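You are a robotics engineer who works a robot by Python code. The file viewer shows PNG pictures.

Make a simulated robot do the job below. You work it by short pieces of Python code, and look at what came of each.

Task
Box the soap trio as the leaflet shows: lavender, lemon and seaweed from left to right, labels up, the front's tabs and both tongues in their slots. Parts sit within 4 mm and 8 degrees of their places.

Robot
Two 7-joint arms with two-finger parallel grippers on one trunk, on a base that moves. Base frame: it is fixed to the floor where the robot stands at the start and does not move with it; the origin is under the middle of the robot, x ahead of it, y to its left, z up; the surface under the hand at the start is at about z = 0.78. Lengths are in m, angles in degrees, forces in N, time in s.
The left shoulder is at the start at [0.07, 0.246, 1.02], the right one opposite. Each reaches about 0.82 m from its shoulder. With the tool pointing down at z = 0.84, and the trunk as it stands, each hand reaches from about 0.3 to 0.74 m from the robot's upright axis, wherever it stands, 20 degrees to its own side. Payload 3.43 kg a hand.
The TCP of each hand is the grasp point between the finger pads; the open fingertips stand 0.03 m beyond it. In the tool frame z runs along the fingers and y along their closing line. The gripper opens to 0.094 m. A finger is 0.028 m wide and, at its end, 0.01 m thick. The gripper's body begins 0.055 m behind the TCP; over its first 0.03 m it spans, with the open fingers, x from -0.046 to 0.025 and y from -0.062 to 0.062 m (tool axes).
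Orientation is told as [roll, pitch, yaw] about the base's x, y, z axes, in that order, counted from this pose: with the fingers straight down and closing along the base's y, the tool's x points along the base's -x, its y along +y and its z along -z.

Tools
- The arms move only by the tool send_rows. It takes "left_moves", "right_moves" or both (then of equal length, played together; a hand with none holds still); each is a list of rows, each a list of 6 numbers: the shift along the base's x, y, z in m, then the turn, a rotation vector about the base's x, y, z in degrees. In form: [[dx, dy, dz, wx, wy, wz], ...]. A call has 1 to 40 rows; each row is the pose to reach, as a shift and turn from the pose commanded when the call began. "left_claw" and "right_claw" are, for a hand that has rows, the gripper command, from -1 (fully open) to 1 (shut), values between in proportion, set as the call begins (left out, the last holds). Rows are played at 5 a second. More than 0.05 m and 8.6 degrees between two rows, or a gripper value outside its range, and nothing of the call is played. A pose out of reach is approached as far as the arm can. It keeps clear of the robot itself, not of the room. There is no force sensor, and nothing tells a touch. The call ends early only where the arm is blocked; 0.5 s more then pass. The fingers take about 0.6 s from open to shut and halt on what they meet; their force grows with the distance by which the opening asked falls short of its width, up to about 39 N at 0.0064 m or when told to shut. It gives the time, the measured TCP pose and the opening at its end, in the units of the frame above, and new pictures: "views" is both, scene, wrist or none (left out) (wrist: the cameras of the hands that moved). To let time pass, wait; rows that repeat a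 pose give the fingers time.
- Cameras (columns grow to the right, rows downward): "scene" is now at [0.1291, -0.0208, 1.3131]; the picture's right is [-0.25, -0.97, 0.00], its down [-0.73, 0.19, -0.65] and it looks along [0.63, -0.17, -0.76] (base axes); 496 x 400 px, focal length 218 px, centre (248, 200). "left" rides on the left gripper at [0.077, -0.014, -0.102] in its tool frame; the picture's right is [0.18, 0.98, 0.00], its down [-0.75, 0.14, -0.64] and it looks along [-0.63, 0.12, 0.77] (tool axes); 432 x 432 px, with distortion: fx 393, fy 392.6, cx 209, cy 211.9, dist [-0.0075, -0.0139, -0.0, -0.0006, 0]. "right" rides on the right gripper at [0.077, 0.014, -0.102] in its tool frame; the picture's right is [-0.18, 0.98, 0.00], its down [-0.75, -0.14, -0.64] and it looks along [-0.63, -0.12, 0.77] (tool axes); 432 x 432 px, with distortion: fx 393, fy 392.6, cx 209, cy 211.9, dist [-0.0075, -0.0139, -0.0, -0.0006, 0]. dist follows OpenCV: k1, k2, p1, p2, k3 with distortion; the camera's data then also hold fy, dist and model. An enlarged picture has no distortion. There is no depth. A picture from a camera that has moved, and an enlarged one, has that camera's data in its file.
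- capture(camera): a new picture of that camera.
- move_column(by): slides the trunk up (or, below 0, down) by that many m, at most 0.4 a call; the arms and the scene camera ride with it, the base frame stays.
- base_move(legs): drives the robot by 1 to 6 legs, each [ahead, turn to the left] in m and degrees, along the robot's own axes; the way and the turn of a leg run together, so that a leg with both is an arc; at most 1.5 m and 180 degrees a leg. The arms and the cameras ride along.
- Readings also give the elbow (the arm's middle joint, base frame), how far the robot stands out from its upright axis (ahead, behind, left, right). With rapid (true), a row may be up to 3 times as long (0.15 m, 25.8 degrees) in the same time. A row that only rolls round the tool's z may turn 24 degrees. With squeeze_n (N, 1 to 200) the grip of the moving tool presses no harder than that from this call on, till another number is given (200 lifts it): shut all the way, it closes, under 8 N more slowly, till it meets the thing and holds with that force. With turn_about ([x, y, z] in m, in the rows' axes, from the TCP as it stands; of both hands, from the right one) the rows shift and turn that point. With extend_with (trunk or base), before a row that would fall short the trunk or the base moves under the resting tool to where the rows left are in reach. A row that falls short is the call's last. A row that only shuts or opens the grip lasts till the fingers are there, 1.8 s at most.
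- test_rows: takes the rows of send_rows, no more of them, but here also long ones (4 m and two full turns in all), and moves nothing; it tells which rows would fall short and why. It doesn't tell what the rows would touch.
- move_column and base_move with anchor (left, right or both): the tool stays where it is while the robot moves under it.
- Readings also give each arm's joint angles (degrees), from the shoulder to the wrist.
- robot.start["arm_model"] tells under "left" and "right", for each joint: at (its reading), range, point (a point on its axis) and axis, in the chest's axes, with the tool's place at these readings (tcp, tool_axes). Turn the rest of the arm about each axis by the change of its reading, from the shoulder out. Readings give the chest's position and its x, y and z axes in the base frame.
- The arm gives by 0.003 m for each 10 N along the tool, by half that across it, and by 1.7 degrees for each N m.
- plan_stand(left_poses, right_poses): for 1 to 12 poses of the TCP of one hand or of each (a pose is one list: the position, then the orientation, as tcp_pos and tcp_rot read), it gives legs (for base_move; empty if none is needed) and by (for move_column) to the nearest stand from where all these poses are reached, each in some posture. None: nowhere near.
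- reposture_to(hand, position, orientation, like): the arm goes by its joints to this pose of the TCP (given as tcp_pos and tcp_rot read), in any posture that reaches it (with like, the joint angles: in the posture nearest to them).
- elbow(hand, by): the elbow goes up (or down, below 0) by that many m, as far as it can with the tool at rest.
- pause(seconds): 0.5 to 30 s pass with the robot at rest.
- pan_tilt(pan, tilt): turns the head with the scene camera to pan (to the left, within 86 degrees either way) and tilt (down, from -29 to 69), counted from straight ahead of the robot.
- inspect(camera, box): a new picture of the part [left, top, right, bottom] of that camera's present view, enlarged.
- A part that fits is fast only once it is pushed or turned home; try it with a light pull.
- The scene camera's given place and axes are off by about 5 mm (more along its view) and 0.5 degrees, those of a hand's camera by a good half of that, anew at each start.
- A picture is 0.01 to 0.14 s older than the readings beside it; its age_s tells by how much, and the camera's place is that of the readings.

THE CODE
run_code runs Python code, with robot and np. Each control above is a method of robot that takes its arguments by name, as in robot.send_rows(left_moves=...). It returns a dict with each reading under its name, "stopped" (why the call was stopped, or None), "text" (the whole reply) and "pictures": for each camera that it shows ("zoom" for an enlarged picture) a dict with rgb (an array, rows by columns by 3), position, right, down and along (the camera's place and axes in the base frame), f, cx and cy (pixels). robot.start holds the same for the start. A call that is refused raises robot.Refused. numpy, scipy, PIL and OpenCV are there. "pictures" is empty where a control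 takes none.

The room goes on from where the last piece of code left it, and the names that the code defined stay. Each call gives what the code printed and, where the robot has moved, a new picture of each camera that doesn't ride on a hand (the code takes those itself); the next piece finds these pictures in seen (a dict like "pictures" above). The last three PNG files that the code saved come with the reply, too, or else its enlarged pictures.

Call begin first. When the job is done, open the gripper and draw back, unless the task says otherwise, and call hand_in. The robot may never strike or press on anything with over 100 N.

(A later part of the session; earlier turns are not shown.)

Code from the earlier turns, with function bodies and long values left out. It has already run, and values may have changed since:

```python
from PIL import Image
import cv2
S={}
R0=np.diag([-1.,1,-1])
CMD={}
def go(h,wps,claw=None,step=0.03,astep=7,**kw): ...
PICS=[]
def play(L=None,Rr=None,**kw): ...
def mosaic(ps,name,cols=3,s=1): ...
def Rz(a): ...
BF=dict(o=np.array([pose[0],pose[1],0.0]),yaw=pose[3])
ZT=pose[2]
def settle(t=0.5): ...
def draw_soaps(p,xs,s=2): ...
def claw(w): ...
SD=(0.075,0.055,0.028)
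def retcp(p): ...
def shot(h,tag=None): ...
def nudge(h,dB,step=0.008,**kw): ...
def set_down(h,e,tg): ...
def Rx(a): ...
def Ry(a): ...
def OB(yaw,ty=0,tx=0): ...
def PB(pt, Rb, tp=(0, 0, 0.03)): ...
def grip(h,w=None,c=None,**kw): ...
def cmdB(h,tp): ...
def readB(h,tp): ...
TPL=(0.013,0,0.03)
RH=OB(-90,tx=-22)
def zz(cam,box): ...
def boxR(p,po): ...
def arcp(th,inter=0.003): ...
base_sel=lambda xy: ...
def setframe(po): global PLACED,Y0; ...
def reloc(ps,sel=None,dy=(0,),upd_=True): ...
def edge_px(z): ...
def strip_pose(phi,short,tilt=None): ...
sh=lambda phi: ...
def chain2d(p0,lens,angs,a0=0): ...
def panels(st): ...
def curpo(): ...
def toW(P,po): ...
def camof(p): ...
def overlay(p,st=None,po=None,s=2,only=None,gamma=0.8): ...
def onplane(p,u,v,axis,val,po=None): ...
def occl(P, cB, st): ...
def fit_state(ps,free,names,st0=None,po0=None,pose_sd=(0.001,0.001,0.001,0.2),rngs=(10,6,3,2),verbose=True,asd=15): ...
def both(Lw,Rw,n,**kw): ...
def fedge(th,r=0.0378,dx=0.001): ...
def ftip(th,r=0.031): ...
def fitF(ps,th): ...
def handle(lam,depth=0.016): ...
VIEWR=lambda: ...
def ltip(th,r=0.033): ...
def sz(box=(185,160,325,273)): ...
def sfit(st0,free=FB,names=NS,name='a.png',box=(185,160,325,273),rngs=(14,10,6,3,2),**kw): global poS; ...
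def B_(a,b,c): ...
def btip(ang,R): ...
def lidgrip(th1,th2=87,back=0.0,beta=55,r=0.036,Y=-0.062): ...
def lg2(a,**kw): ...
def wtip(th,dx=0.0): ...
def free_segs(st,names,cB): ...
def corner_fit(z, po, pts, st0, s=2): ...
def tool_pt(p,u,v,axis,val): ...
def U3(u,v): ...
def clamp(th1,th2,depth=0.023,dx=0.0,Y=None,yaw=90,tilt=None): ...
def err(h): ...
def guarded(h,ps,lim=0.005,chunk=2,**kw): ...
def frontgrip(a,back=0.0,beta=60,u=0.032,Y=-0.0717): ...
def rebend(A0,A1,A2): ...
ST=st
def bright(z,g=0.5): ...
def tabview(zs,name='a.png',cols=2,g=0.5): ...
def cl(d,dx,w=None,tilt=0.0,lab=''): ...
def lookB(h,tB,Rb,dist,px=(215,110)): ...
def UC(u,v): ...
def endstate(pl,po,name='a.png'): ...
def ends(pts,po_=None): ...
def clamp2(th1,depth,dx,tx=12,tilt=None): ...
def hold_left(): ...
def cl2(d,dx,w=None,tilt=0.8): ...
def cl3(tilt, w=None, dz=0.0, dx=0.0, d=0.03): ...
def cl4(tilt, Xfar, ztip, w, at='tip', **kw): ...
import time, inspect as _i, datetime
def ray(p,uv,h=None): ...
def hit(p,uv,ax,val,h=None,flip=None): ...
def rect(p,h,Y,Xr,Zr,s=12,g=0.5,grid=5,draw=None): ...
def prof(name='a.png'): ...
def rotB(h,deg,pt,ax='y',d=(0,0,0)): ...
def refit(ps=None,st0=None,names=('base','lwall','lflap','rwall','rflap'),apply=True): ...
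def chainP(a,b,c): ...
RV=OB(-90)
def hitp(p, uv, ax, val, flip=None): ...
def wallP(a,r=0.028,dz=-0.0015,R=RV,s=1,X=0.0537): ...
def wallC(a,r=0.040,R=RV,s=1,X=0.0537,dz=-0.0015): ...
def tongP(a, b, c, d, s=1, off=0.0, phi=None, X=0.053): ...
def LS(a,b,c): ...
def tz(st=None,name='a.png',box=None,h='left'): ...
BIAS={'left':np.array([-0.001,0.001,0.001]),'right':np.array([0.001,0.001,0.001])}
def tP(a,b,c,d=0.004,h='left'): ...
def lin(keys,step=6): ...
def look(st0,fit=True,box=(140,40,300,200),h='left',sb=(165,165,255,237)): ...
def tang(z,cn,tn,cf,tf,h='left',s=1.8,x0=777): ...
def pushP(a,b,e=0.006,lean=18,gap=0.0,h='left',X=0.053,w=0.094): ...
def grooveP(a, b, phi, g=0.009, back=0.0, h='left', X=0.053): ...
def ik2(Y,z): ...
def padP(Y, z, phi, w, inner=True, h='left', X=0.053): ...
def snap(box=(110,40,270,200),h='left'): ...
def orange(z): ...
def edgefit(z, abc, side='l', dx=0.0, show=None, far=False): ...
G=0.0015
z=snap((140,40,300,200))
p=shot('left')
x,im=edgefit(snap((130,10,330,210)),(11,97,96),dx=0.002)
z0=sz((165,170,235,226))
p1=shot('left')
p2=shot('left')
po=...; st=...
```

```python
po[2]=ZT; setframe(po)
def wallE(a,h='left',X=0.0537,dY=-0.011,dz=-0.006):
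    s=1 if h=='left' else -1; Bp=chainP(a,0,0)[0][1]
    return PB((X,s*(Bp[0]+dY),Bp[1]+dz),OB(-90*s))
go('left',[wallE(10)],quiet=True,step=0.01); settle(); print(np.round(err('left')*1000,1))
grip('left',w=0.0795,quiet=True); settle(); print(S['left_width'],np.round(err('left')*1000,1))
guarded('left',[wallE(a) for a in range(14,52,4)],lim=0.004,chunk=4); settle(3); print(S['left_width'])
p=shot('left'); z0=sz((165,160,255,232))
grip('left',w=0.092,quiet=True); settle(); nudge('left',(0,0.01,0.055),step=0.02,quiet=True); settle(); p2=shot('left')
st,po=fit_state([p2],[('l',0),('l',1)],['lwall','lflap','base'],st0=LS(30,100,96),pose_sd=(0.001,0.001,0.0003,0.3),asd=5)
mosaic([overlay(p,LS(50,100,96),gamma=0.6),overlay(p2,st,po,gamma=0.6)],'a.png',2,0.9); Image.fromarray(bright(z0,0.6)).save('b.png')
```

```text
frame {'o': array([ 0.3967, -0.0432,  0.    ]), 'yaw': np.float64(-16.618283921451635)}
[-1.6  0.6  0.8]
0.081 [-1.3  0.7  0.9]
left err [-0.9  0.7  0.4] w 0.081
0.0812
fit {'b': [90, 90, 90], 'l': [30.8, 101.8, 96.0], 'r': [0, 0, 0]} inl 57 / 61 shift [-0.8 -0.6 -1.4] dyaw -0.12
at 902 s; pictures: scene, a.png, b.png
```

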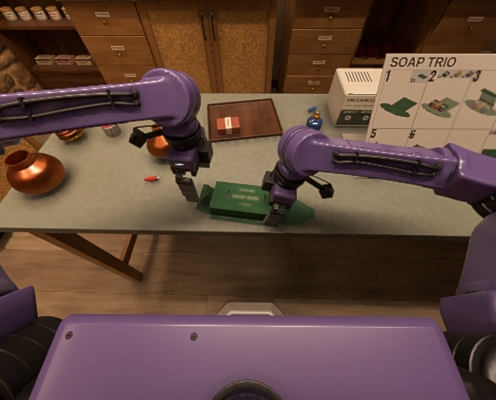

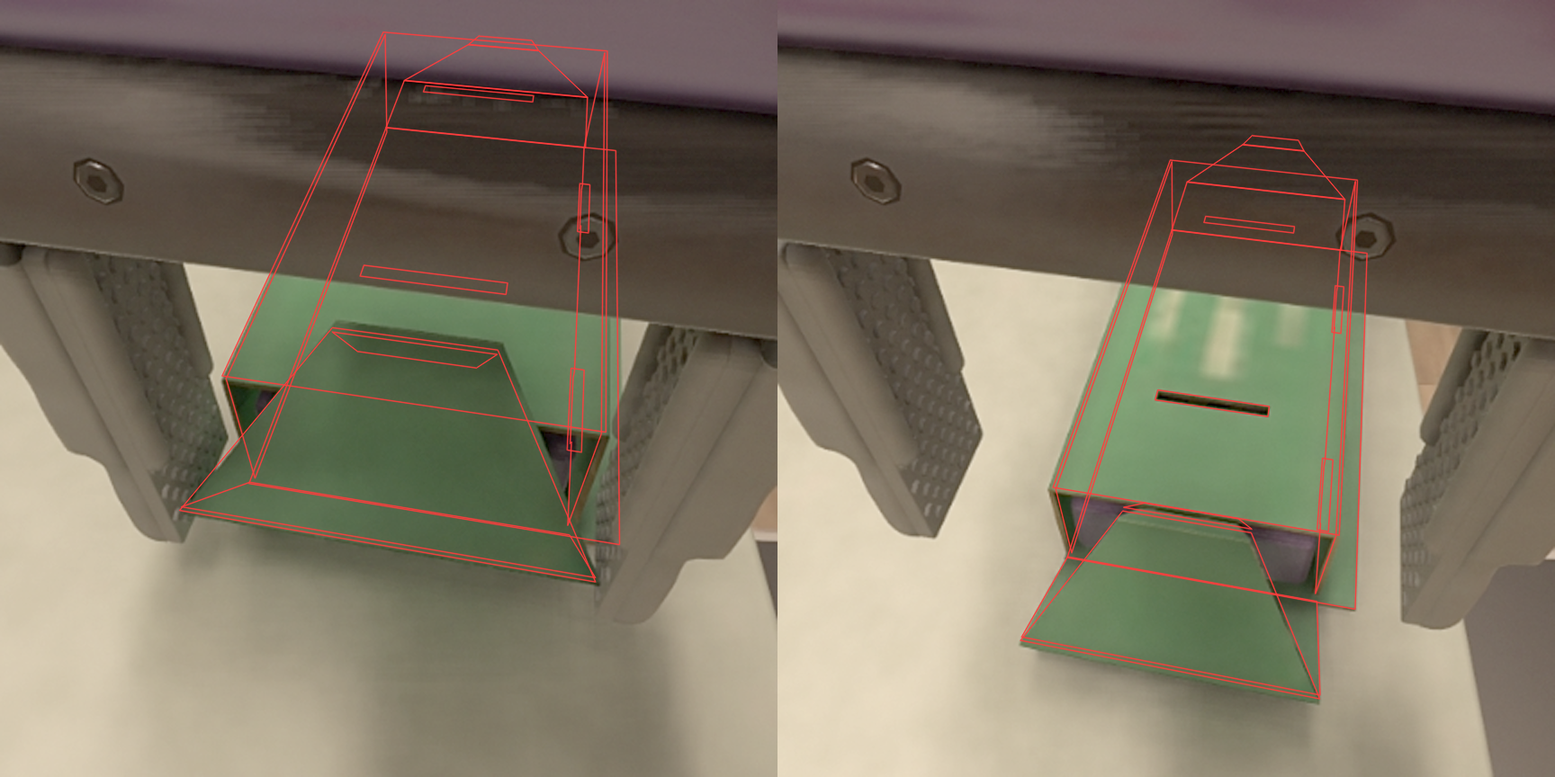

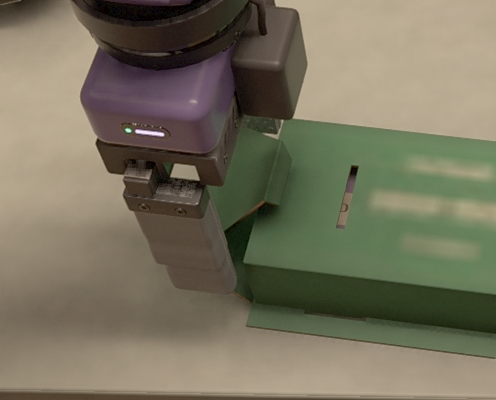

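```python
def pushW(a,e=0.007,lean=28,gap=0.0,h='left',X=0.053,w=0.094):
    s=1 if h=='left' else -1; Bp=chainP(a,0,0)[0][1]; f=np.radians(max(a,90-lean))
    q=Bp-e*np.array([np.cos(f),np.sin(f)])+(0.0009+gap)*np.array([np.sin(f),-np.cos(f)])
    P=PB((X,s*q[0],q[1]),OB(0,tx=-s*lean),(0,s*w/2,0.031)); return (P[0]-Rz(BF['yaw'])@BIAS[h],P[1])
P=pushW(30.5,gap=0.008)
go('left',[PB((0.053,0.12,0.10),OB(-45,tx=-12)),(P[0]+[0,0,0.045],P[1])],quiet=True,claw=-1); go('left',[P],quiet=True,step=0.012)
guarded('left',[pushW(30.5,gap=0.003)]+[pushW(a) for a in (31,35,39,43,47,51,55)],lim=0.005,chunk=4); settle()
p=shot('left'); z=snap((170,20,370,220)); x,im=edgefit(z,(55,101,96),dx=0.001)
mosaic([overlay(p,LS(55,101,96),gamma=0.6),cv2.resize(im,None,fx=2,fy=2)],'a.png',2,0.9)
z0=sz((180,165,250,221)); Image.fromarray(bright(z0,0.6)).resize((992,800),Image.LANCZOS).save('b.png')
```

```text
left err [ 0.8 -0.6 -0.1] w 0.0922
C [75.4 53.3] f 151.8 t 146.5  C-angle -5.3  A~56.3 882 0
at 910 s; pictures: scene, a.png, b.png
```

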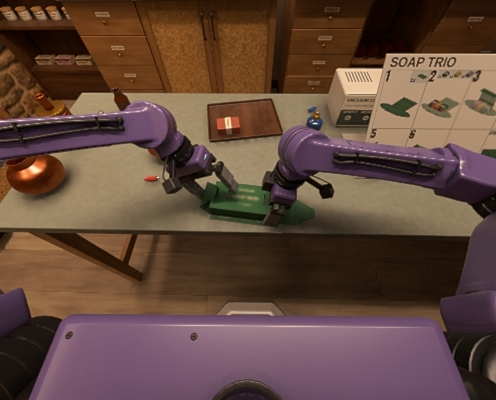

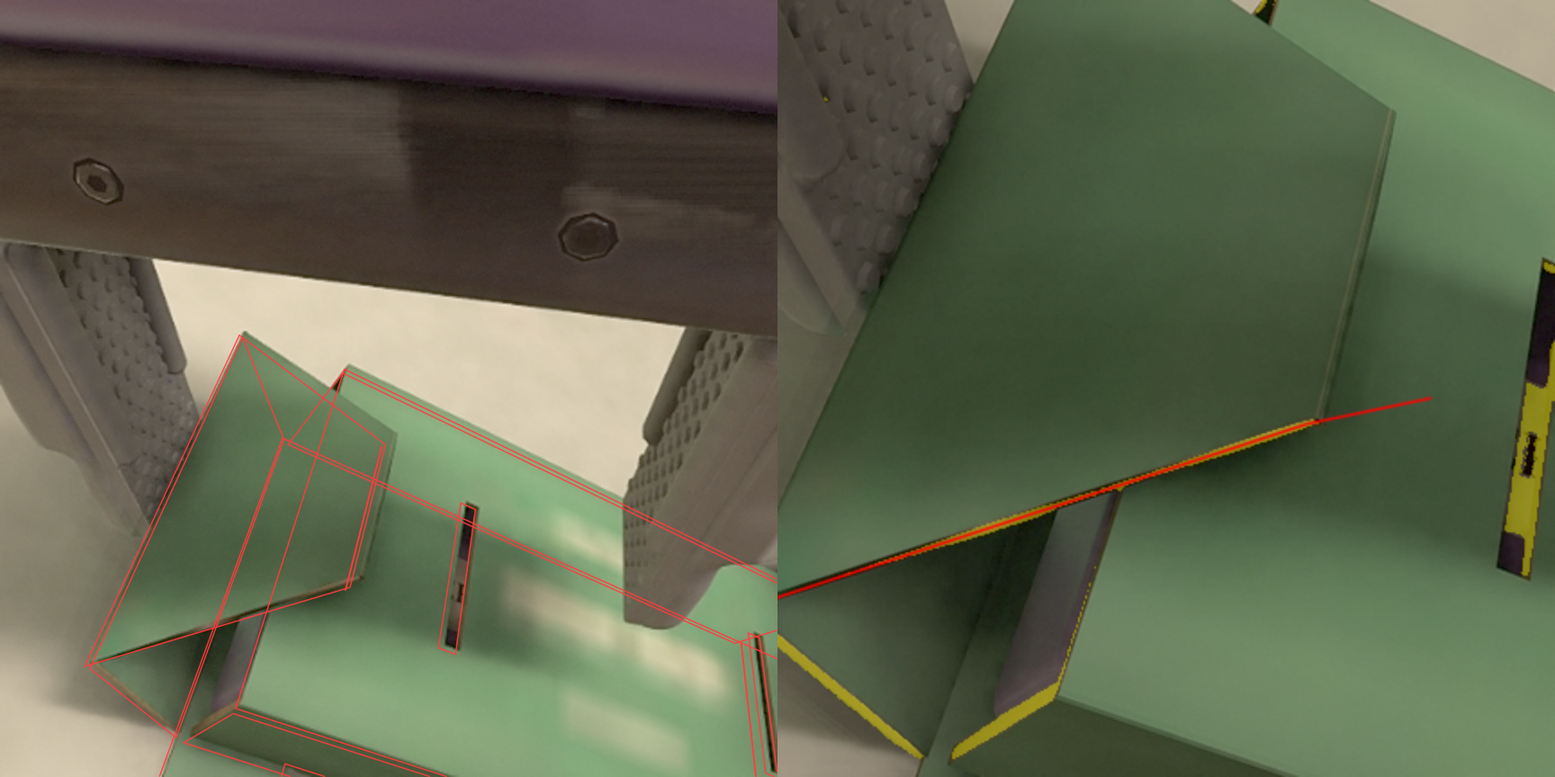

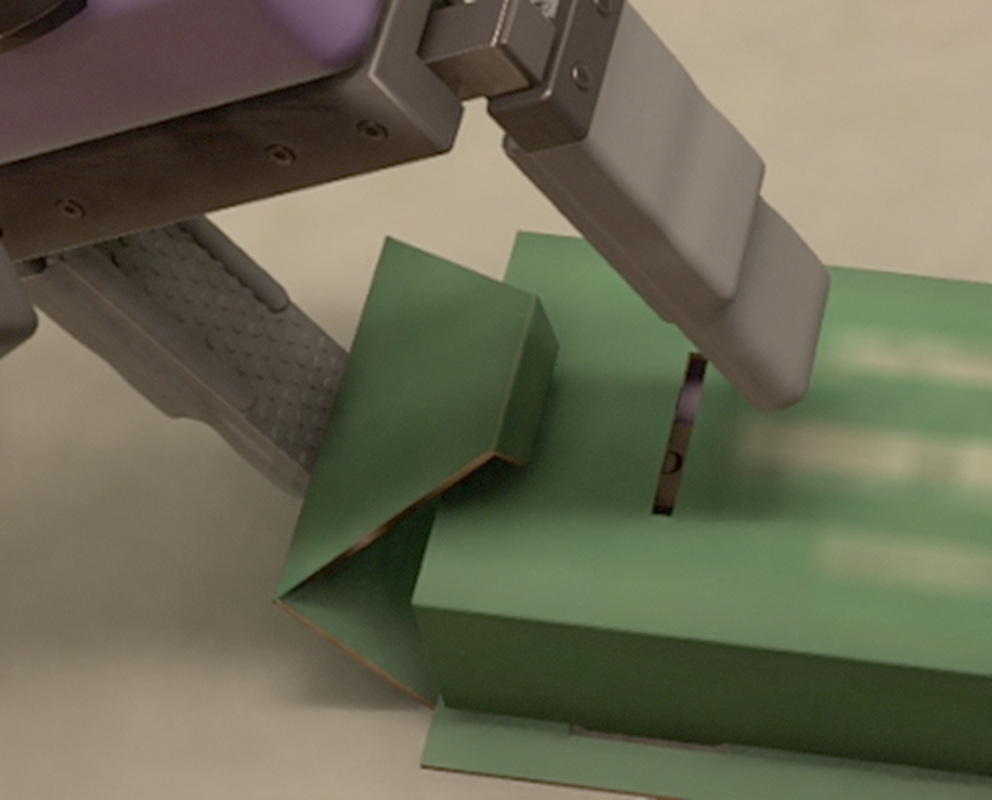

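```python
ps=[pushW(a,lean=l,w=0.0922) for a,l in zip(np.linspace(59,91,8),np.linspace(27,16,8))]
play(L=ps,quiet=True); settle(); print(np.round(err('left')*1000,1),S['left_width'],np.round(err('right')*1000,1))
p=shot('left'); z=snap((170,20,370,220))
mosaic([overlay(p,LS(90,90,96),gamma=0.6),cv2.resize(bright(z,0.6),None,fx=2,fy=2)],'a.png',2,0.9)
z0=sz((190,170,260,226)); Image.fromarray(bright(z0,0.6)).resize((992,800),Image.LANCZOS).save('b.png')
```

```text
[-1.6  0.8  0.4] 0.0922 [2.6 0.8 4.7]
at 913 s; pictures: scene, a.png, b.png
```

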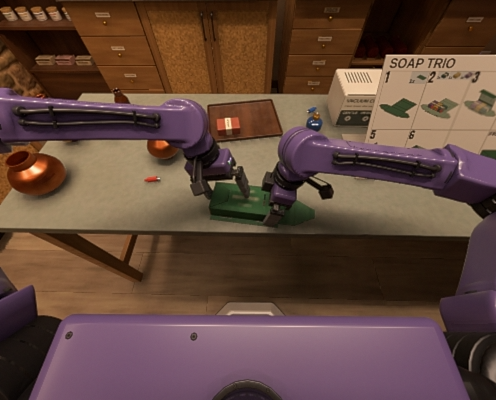

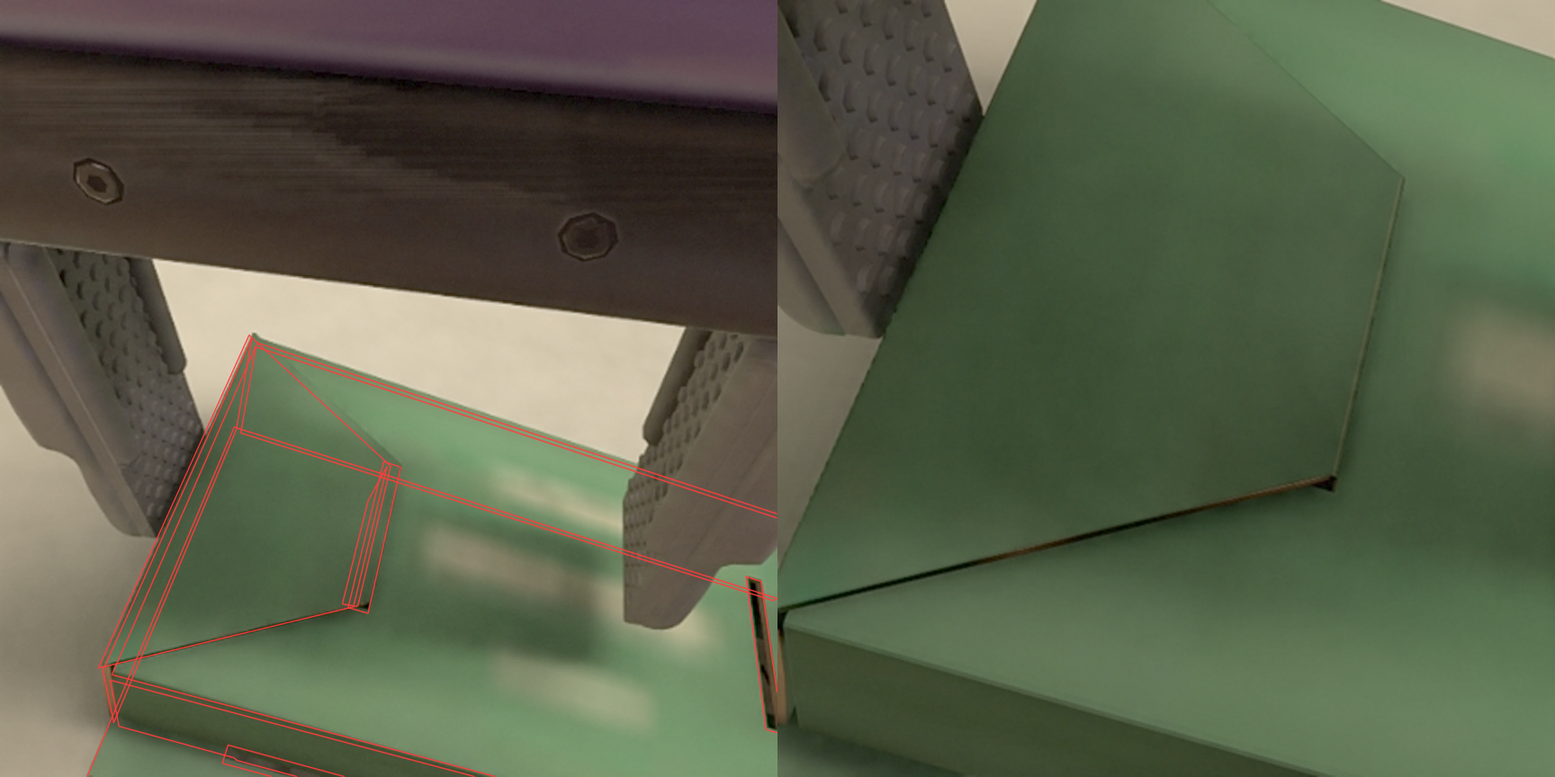

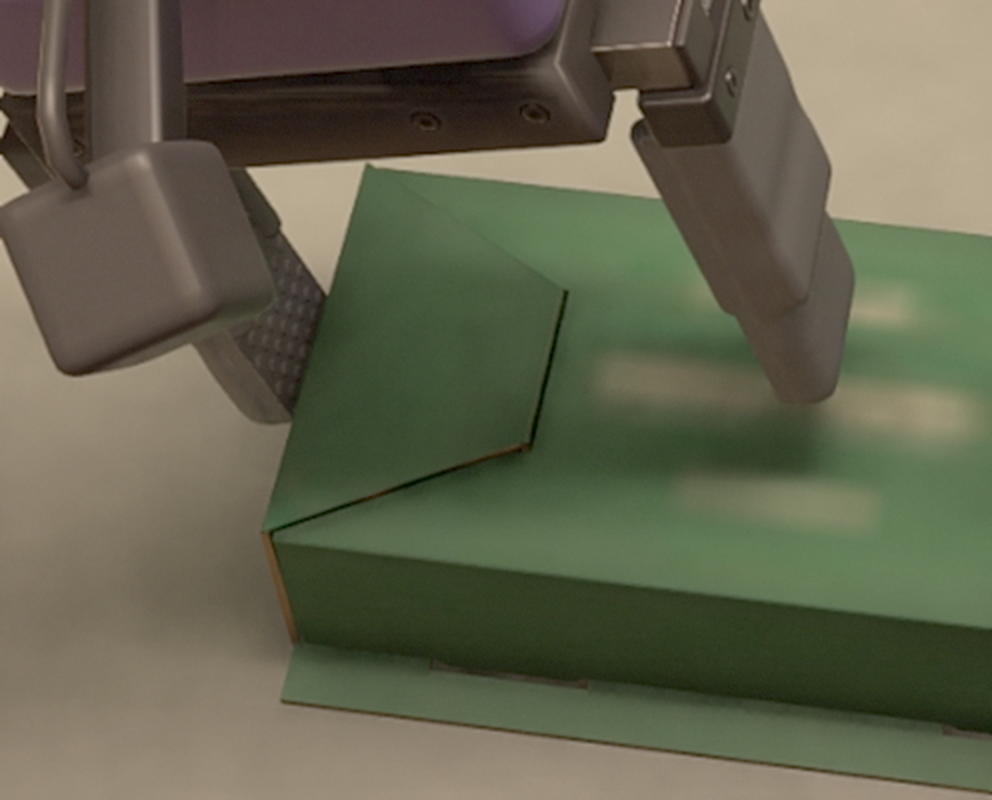

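```python
nudge('left',(0,0.006,0),step=0.0015,quiet=True); nudge('left',(0,0.012,0.012),step=0.008,quiet=True); settle(1.5)
z0=sz((190,170,260,226)); Image.fromarray(bright(z0,0.6)).resize((992,800),Image.LANCZOS).save('b.png')
ST['l']=[89,90,95]; ST['b']=[90,90,90]
TV=lookB('left',(0.012,0.07,0.005),Rz(-68)@Ry(-40)@R0,0.22,px=(200,150))
nudge('left',(0,0.03,0.04),step=0.02,quiet=True)
go('left',[(TV[0]+[0,0,0.04],TV[1]),TV],quiet=True); settle()
p=shot('left'); z=zz('left',[168,98,250,180])
mosaic([cv2.resize(bright(p,0.6),None,fx=2,fy=2),cv2.resize(bright(z,0.45),None,fx=2,fy=2,interpolation=cv2.INTER_CUBIC)],'a.png',2,0.9)
```

```text
at 922 s; pictures: scene, b.png, a.png
```

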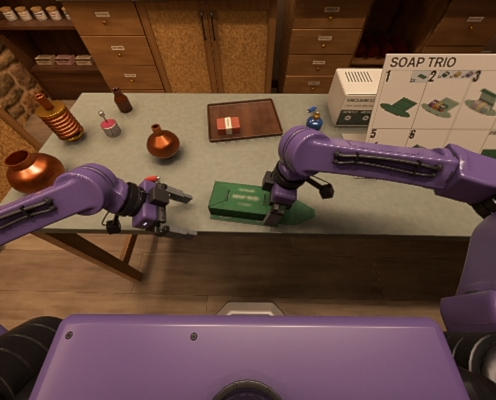

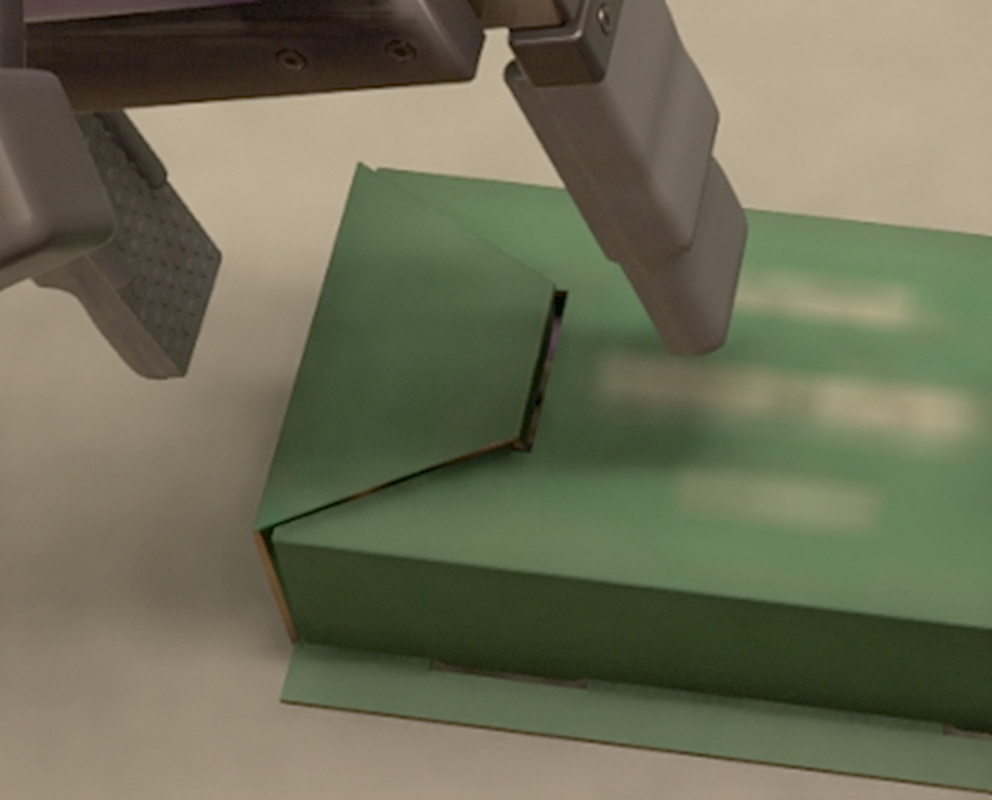

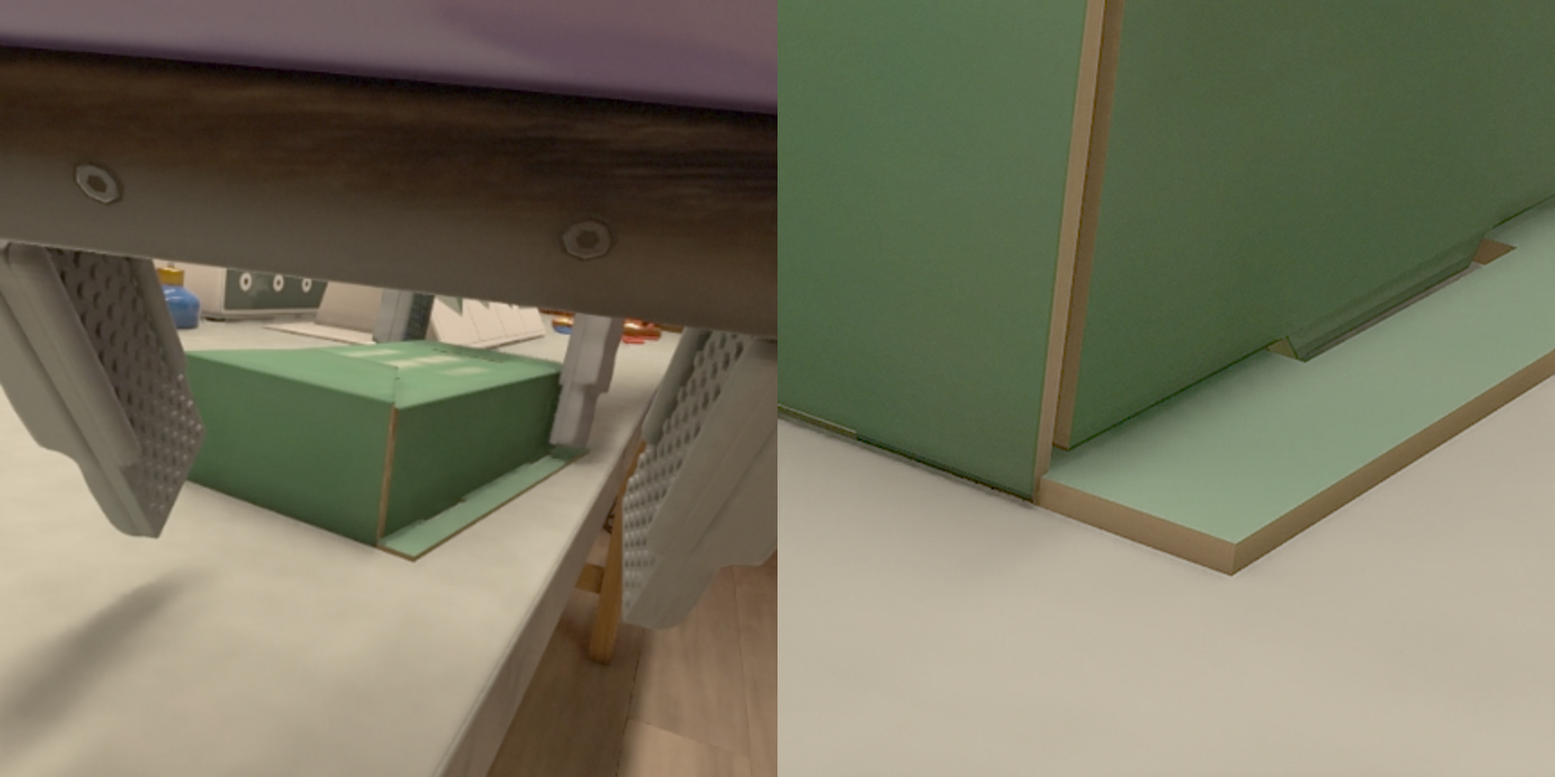

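```python
go('left',[(TV[0]+[0,0,0.04],TV[1]),PB((0.053,0.09,0.09),RH,TPL)],quiet=True,claw=claw(0.002))
go('left',[PB((0.053,0.062,0.055),RH,TPL)],quiet=True,step=0.015)
go('left',[PB((0.053,0.062,0.0405),RH,TPL)],quiet=True,step=0.003); settle(1.0); print(np.round(err('left')*1000,1))
go('left',[PB((0.053,0.062,0.05),RH,TPL)],quiet=True,step=0.004)
def LC(z,X=0.0535,tilt=-0.5): return PB((X,0.064,z),Ry(tilt)@Rx(-12)@Rz(-90)@R0,(0,0,0.03))
go('left',[LC(0.075)],quiet=True,step=0.015); grip('left',c=-1,quiet=True); settle()
z0=sz((190,170,260,226)); Image.fromarray(bright(z0,0.6)).resize((992,800),Image.LANCZOS).save('b.png')
go('left',[LC(0.05)],quiet=True,step=0.015); settle(); print(np.round(err('left')*1000,1),S['left_width'],S['left_tcp_rot'])
p=shot('left'); mosaic([overlay(p,LS(89,90,95),gamma=0.6),cv2.resize(bright(p,0.6),None,fx=2,fy=2,interpolation=cv2.INTER_CUBIC)],'a.png',2,0.9)
```

```text
[-2.1  0.2  2.5]
[-0.5  2.   1.1] 0.094 [0.6, -11.8, -106.7]
at 932 s; pictures: scene, b.png, a.png
```

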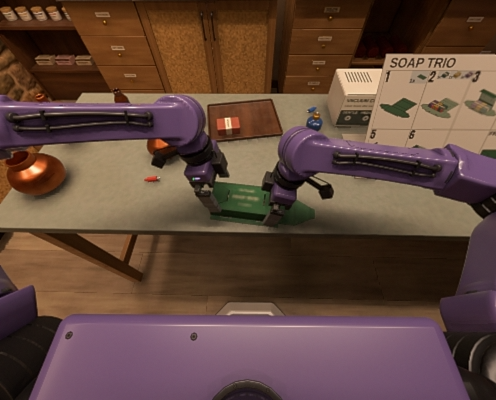

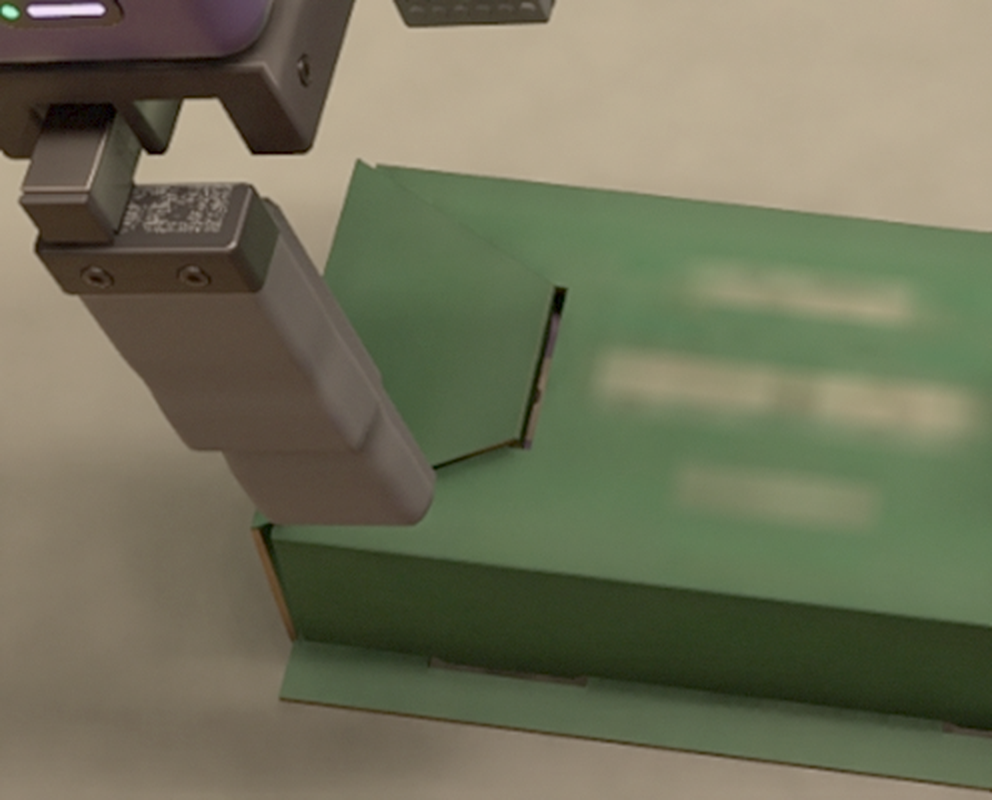

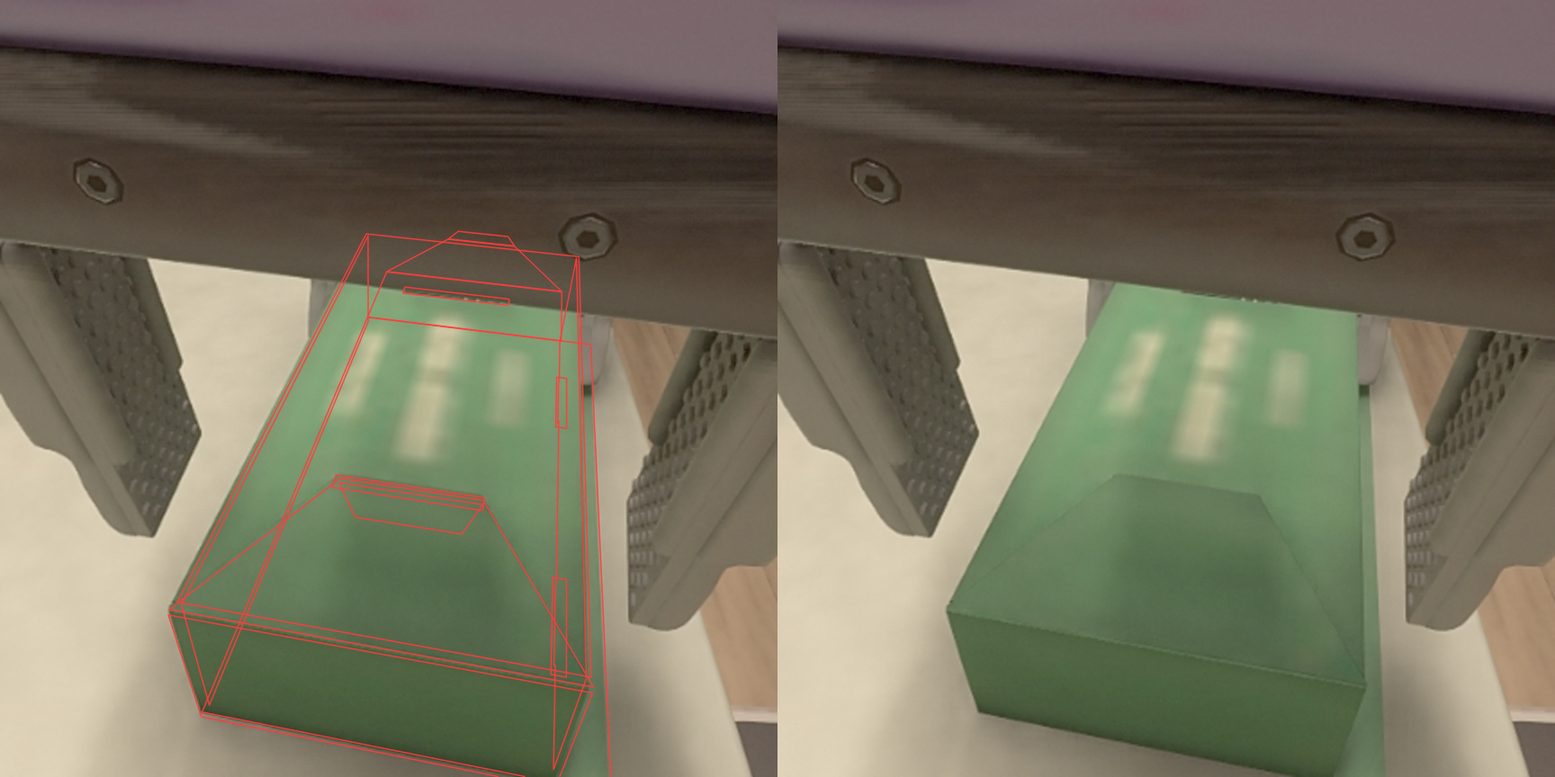

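```python
ok=guarded('left',[LC(z) for z in (0.042,0.034,0.026,0.02,0.016,0.012,0.009,0.0065)],lim=0.0045,chunk=2); settle()
if ok:
    grip('left',w=0.084,quiet=True,squeeze_n=200); settle(); print(S['left_width'],np.round(err('left')*1000,1))
    go('left',[LC(0.002,tilt=-0.8)],quiet=True,step=0.002); settle(); print(S['left_width'],np.round(err('left')*1000,1))
    prof('a.png')
    nudge('right',(0,0,0.0045),step=0.002,quiet=True); grip('right',c=-1,quiet=True); settle(); print(np.round(err('right')*1000,1))
    prof('b.png')
```

```text
left err [-0.6  1.1  1. ] w 0.094
0.0876 [-0.5  1.4  1. ]
0.0876 [-0.4  1.5  5.5]
[2.4 1.4 1.2]
at 942 s; pictures: scene, a.png, b.png
```

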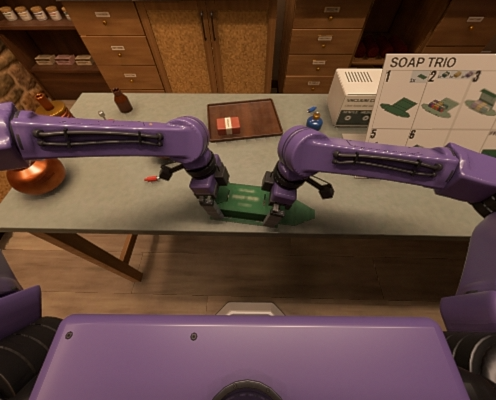

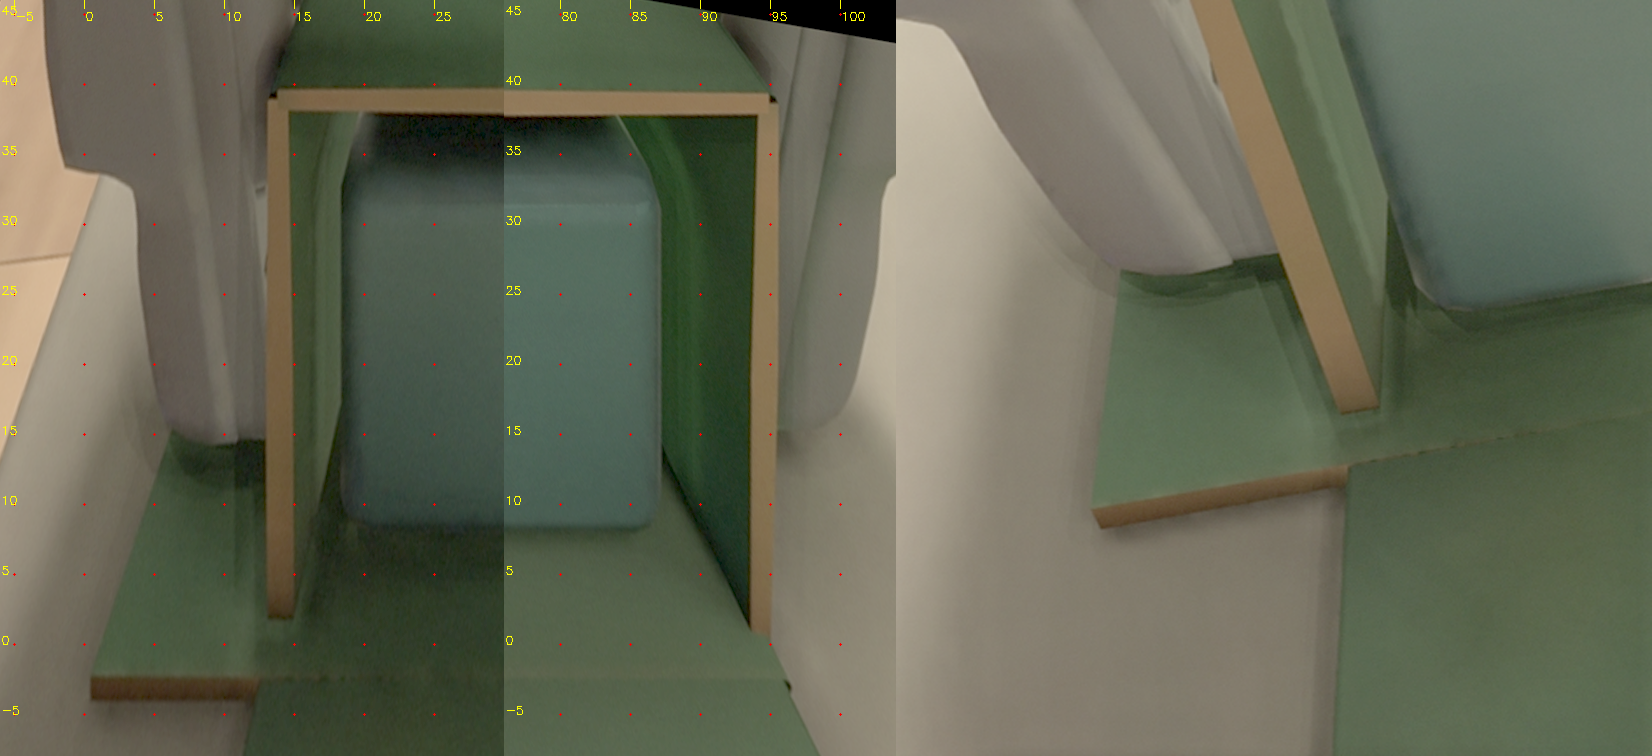

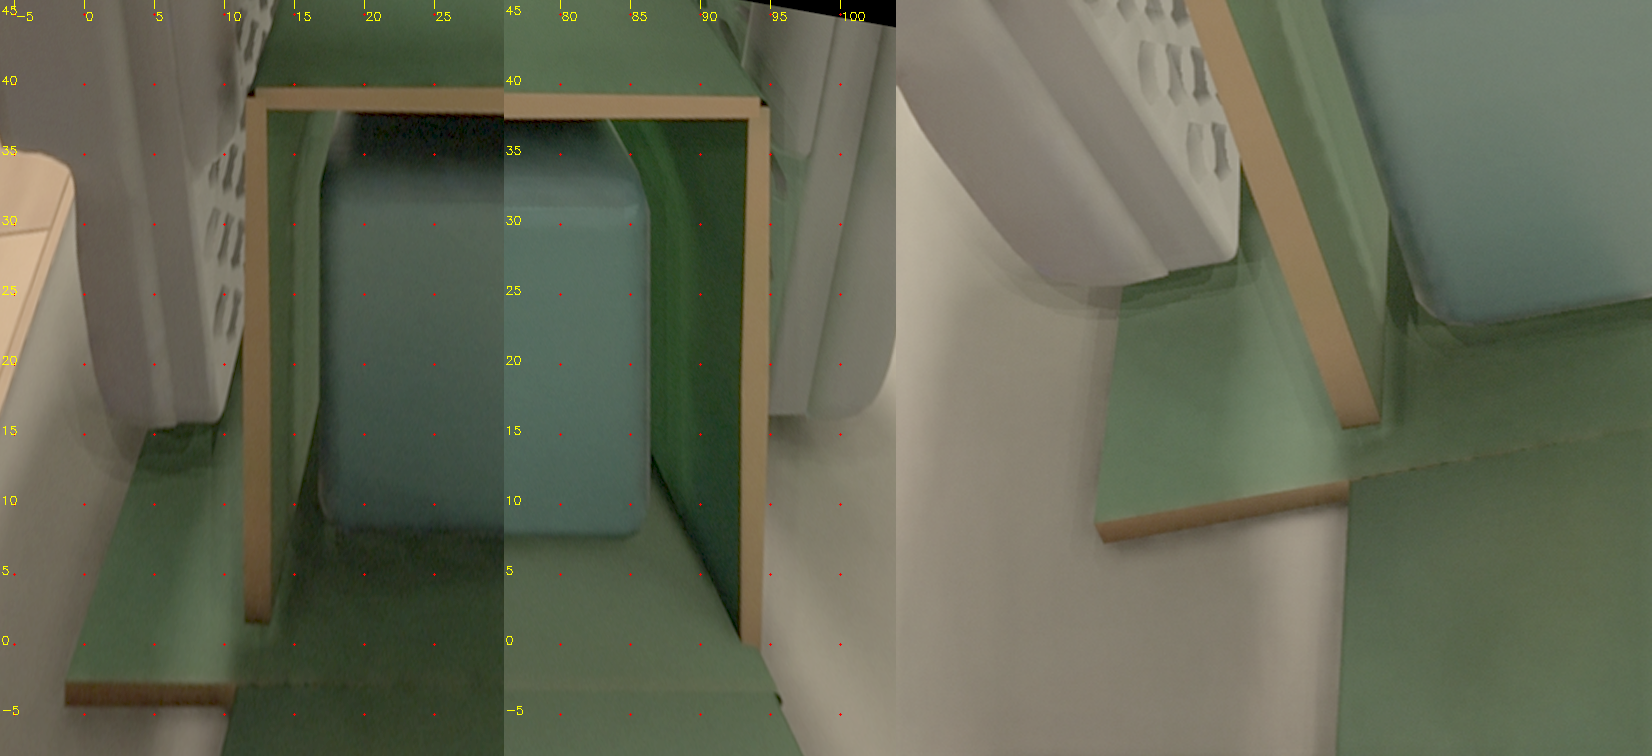

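```python
P=CMD['right']; ax=-P[1][:,2]
guarded('right',[(P[0]+ax*d,P[1]) for d in (0.005,0.012,0.02,0.03,0.045,0.06)],lim=0.006,chunk=2)
go('right',[PB((0.053,-0.16,0.075),OB(90,tx=10))],quiet=True); settle(); p1=shot('right')
go('right',[PB((0.053,-0.13,0.06),OB(90,tx=35))],quiet=True); settle(); p2=shot('right'); z2=zz('right',[110,30,330,250]); z2['h']='right'
def RS_(a,b,c): return {'b':[90,90,90],'l':list(ST['l']),'r':[a,b,c]}
st,po=fit_state([p1,p2],[],['base','rwall','rflap','rtongue'],st0=RS_(0,0,0),pose_sd=(0.003,0.003,0.0002,1.0)); po[2]=ZT; setframe(po)
mosaic([overlay(p1,RS_(0,0,0),gamma=0.6),overlay(p2,RS_(0,0,0),gamma=0.6)],'a.png',2,0.9)
Image.fromarray(np.vstack([rect(z2,'right',-0.0867,(-6,104),(-8,46),10),rect(z2,'right',-0.0845,(-6,104),(-8,46),10)])).save('b.png')
```

```text
right err [0.4 1.6 1.3] w 0.0939
fit {'b': [90, 90, 90], 'l': [89, 90, 95], 'r': [0, 0, 0]} inl 83 / 126 shift [ 0.5 -0.   0.2] dyaw -0.40
frame {'o': array([ 0.3972, -0.0434,  0.    ]), 'yaw': np.float64(-17.02071015442297)}
at 948 s; pictures: scene, a.png, b.png
```

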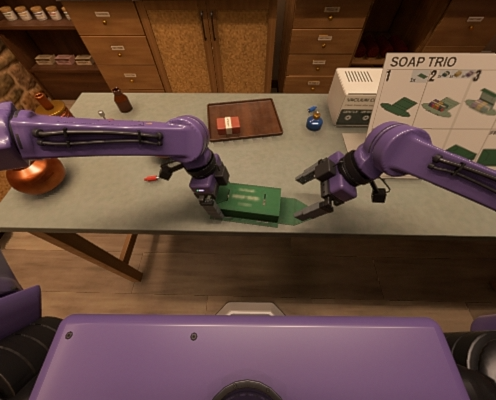

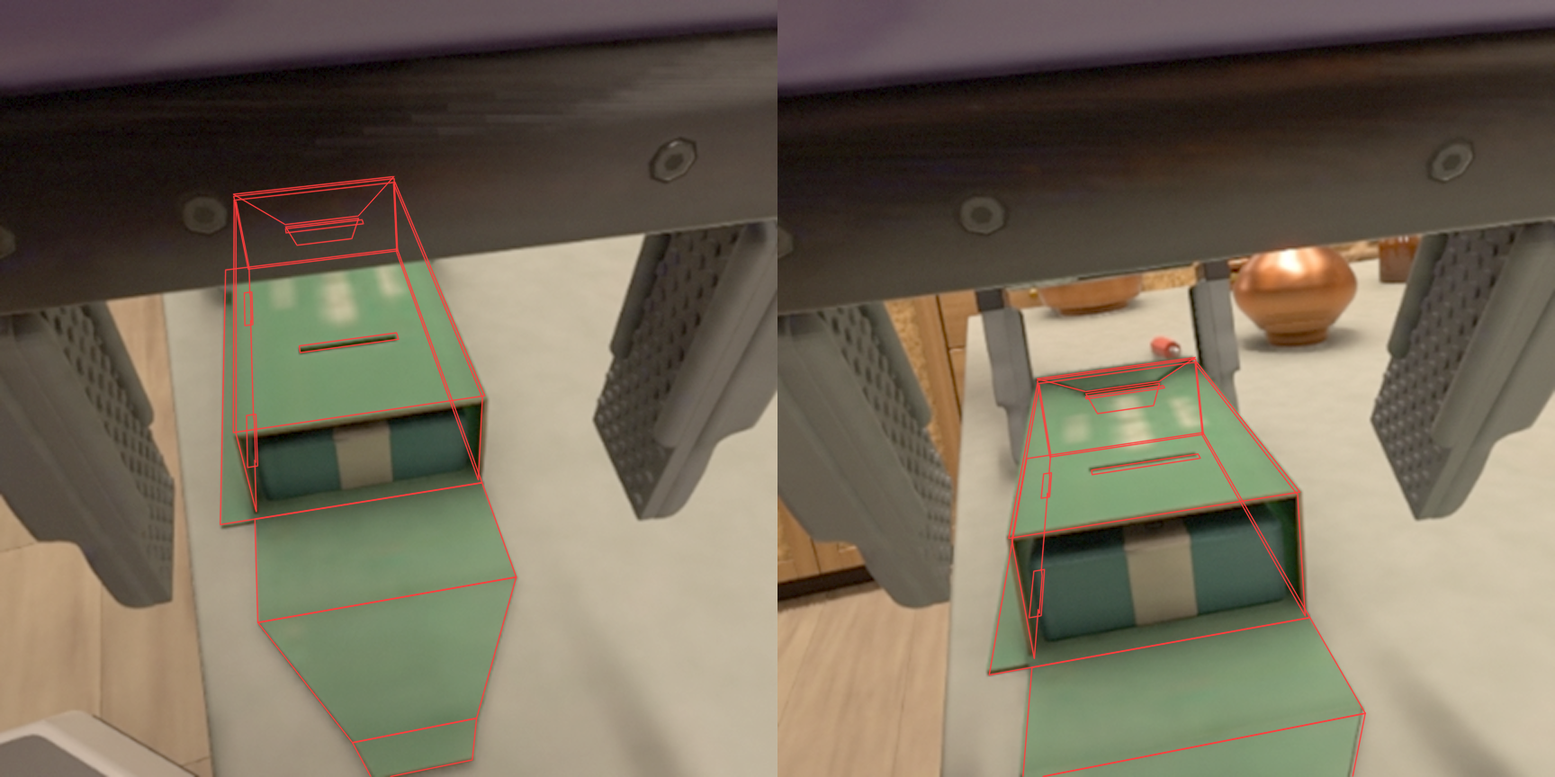

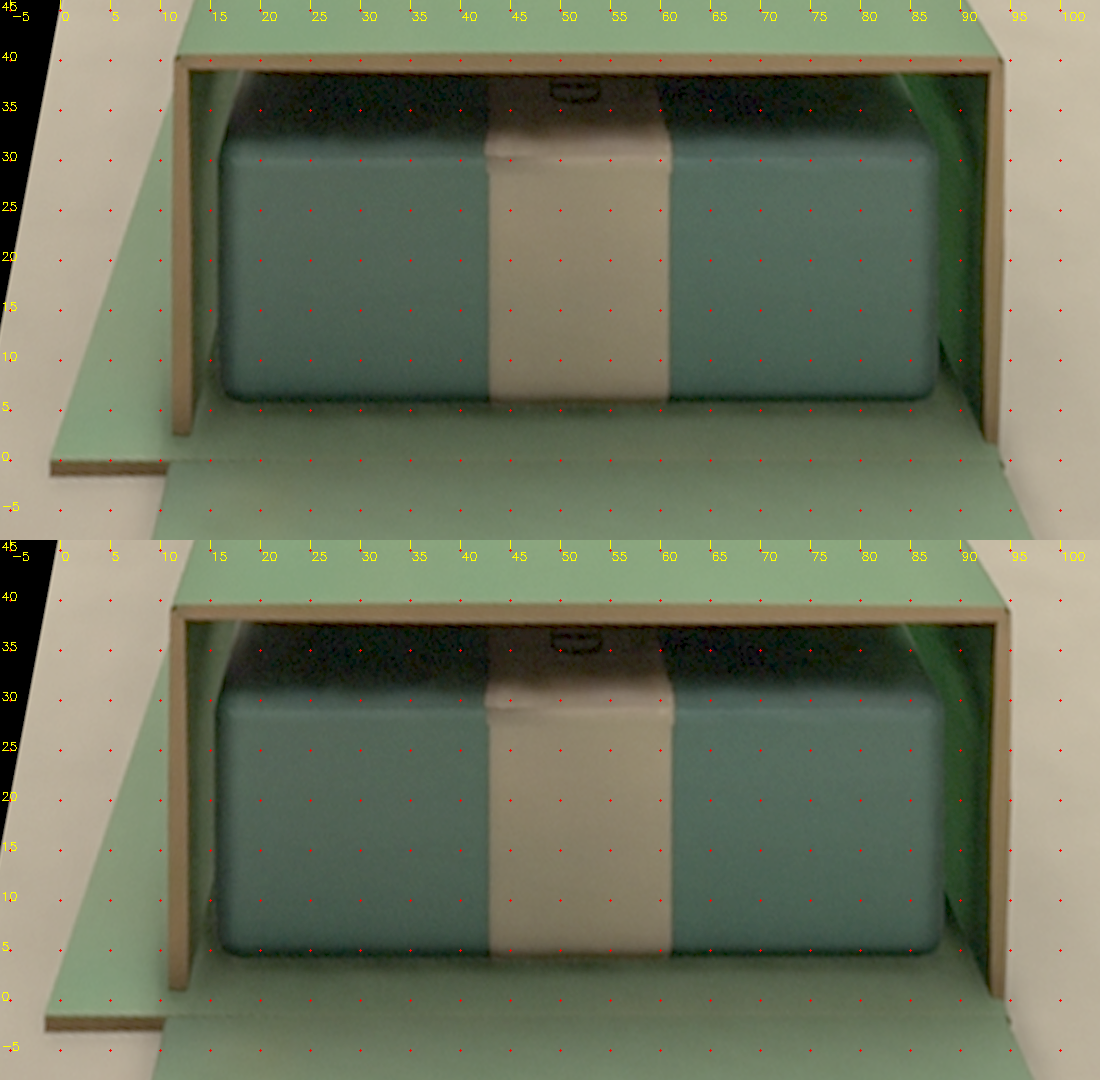

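```python
import os; print(os.getcwd(),sorted(os.listdir('.'))[:60]); print(len(PICS),[ (i,p.get('tag')) for i,p in enumerate(PICS) if p.get('tag')][:40])
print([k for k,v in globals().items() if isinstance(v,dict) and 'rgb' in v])
z=sz((415,80,475,128)); Image.fromarray(np.asarray(z['rgb'])).resize((992,800),Image.LANCZOS).save('a.png')
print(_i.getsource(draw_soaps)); print(SD)
```

```text
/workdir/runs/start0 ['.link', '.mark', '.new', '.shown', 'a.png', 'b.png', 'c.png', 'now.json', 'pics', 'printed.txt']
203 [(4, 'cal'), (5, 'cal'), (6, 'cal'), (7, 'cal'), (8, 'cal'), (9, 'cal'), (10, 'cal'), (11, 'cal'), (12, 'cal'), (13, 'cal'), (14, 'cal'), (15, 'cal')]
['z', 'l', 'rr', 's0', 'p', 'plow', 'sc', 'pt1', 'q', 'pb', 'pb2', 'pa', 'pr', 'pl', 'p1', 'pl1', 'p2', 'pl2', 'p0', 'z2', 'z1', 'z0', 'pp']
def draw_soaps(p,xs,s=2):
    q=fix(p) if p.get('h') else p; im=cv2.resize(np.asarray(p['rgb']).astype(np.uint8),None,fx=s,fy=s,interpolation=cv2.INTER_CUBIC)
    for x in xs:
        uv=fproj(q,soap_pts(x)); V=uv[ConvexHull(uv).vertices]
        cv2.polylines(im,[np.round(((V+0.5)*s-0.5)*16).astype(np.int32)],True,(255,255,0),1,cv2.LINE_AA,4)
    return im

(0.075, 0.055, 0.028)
at 948 s; pictures: a.png
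```

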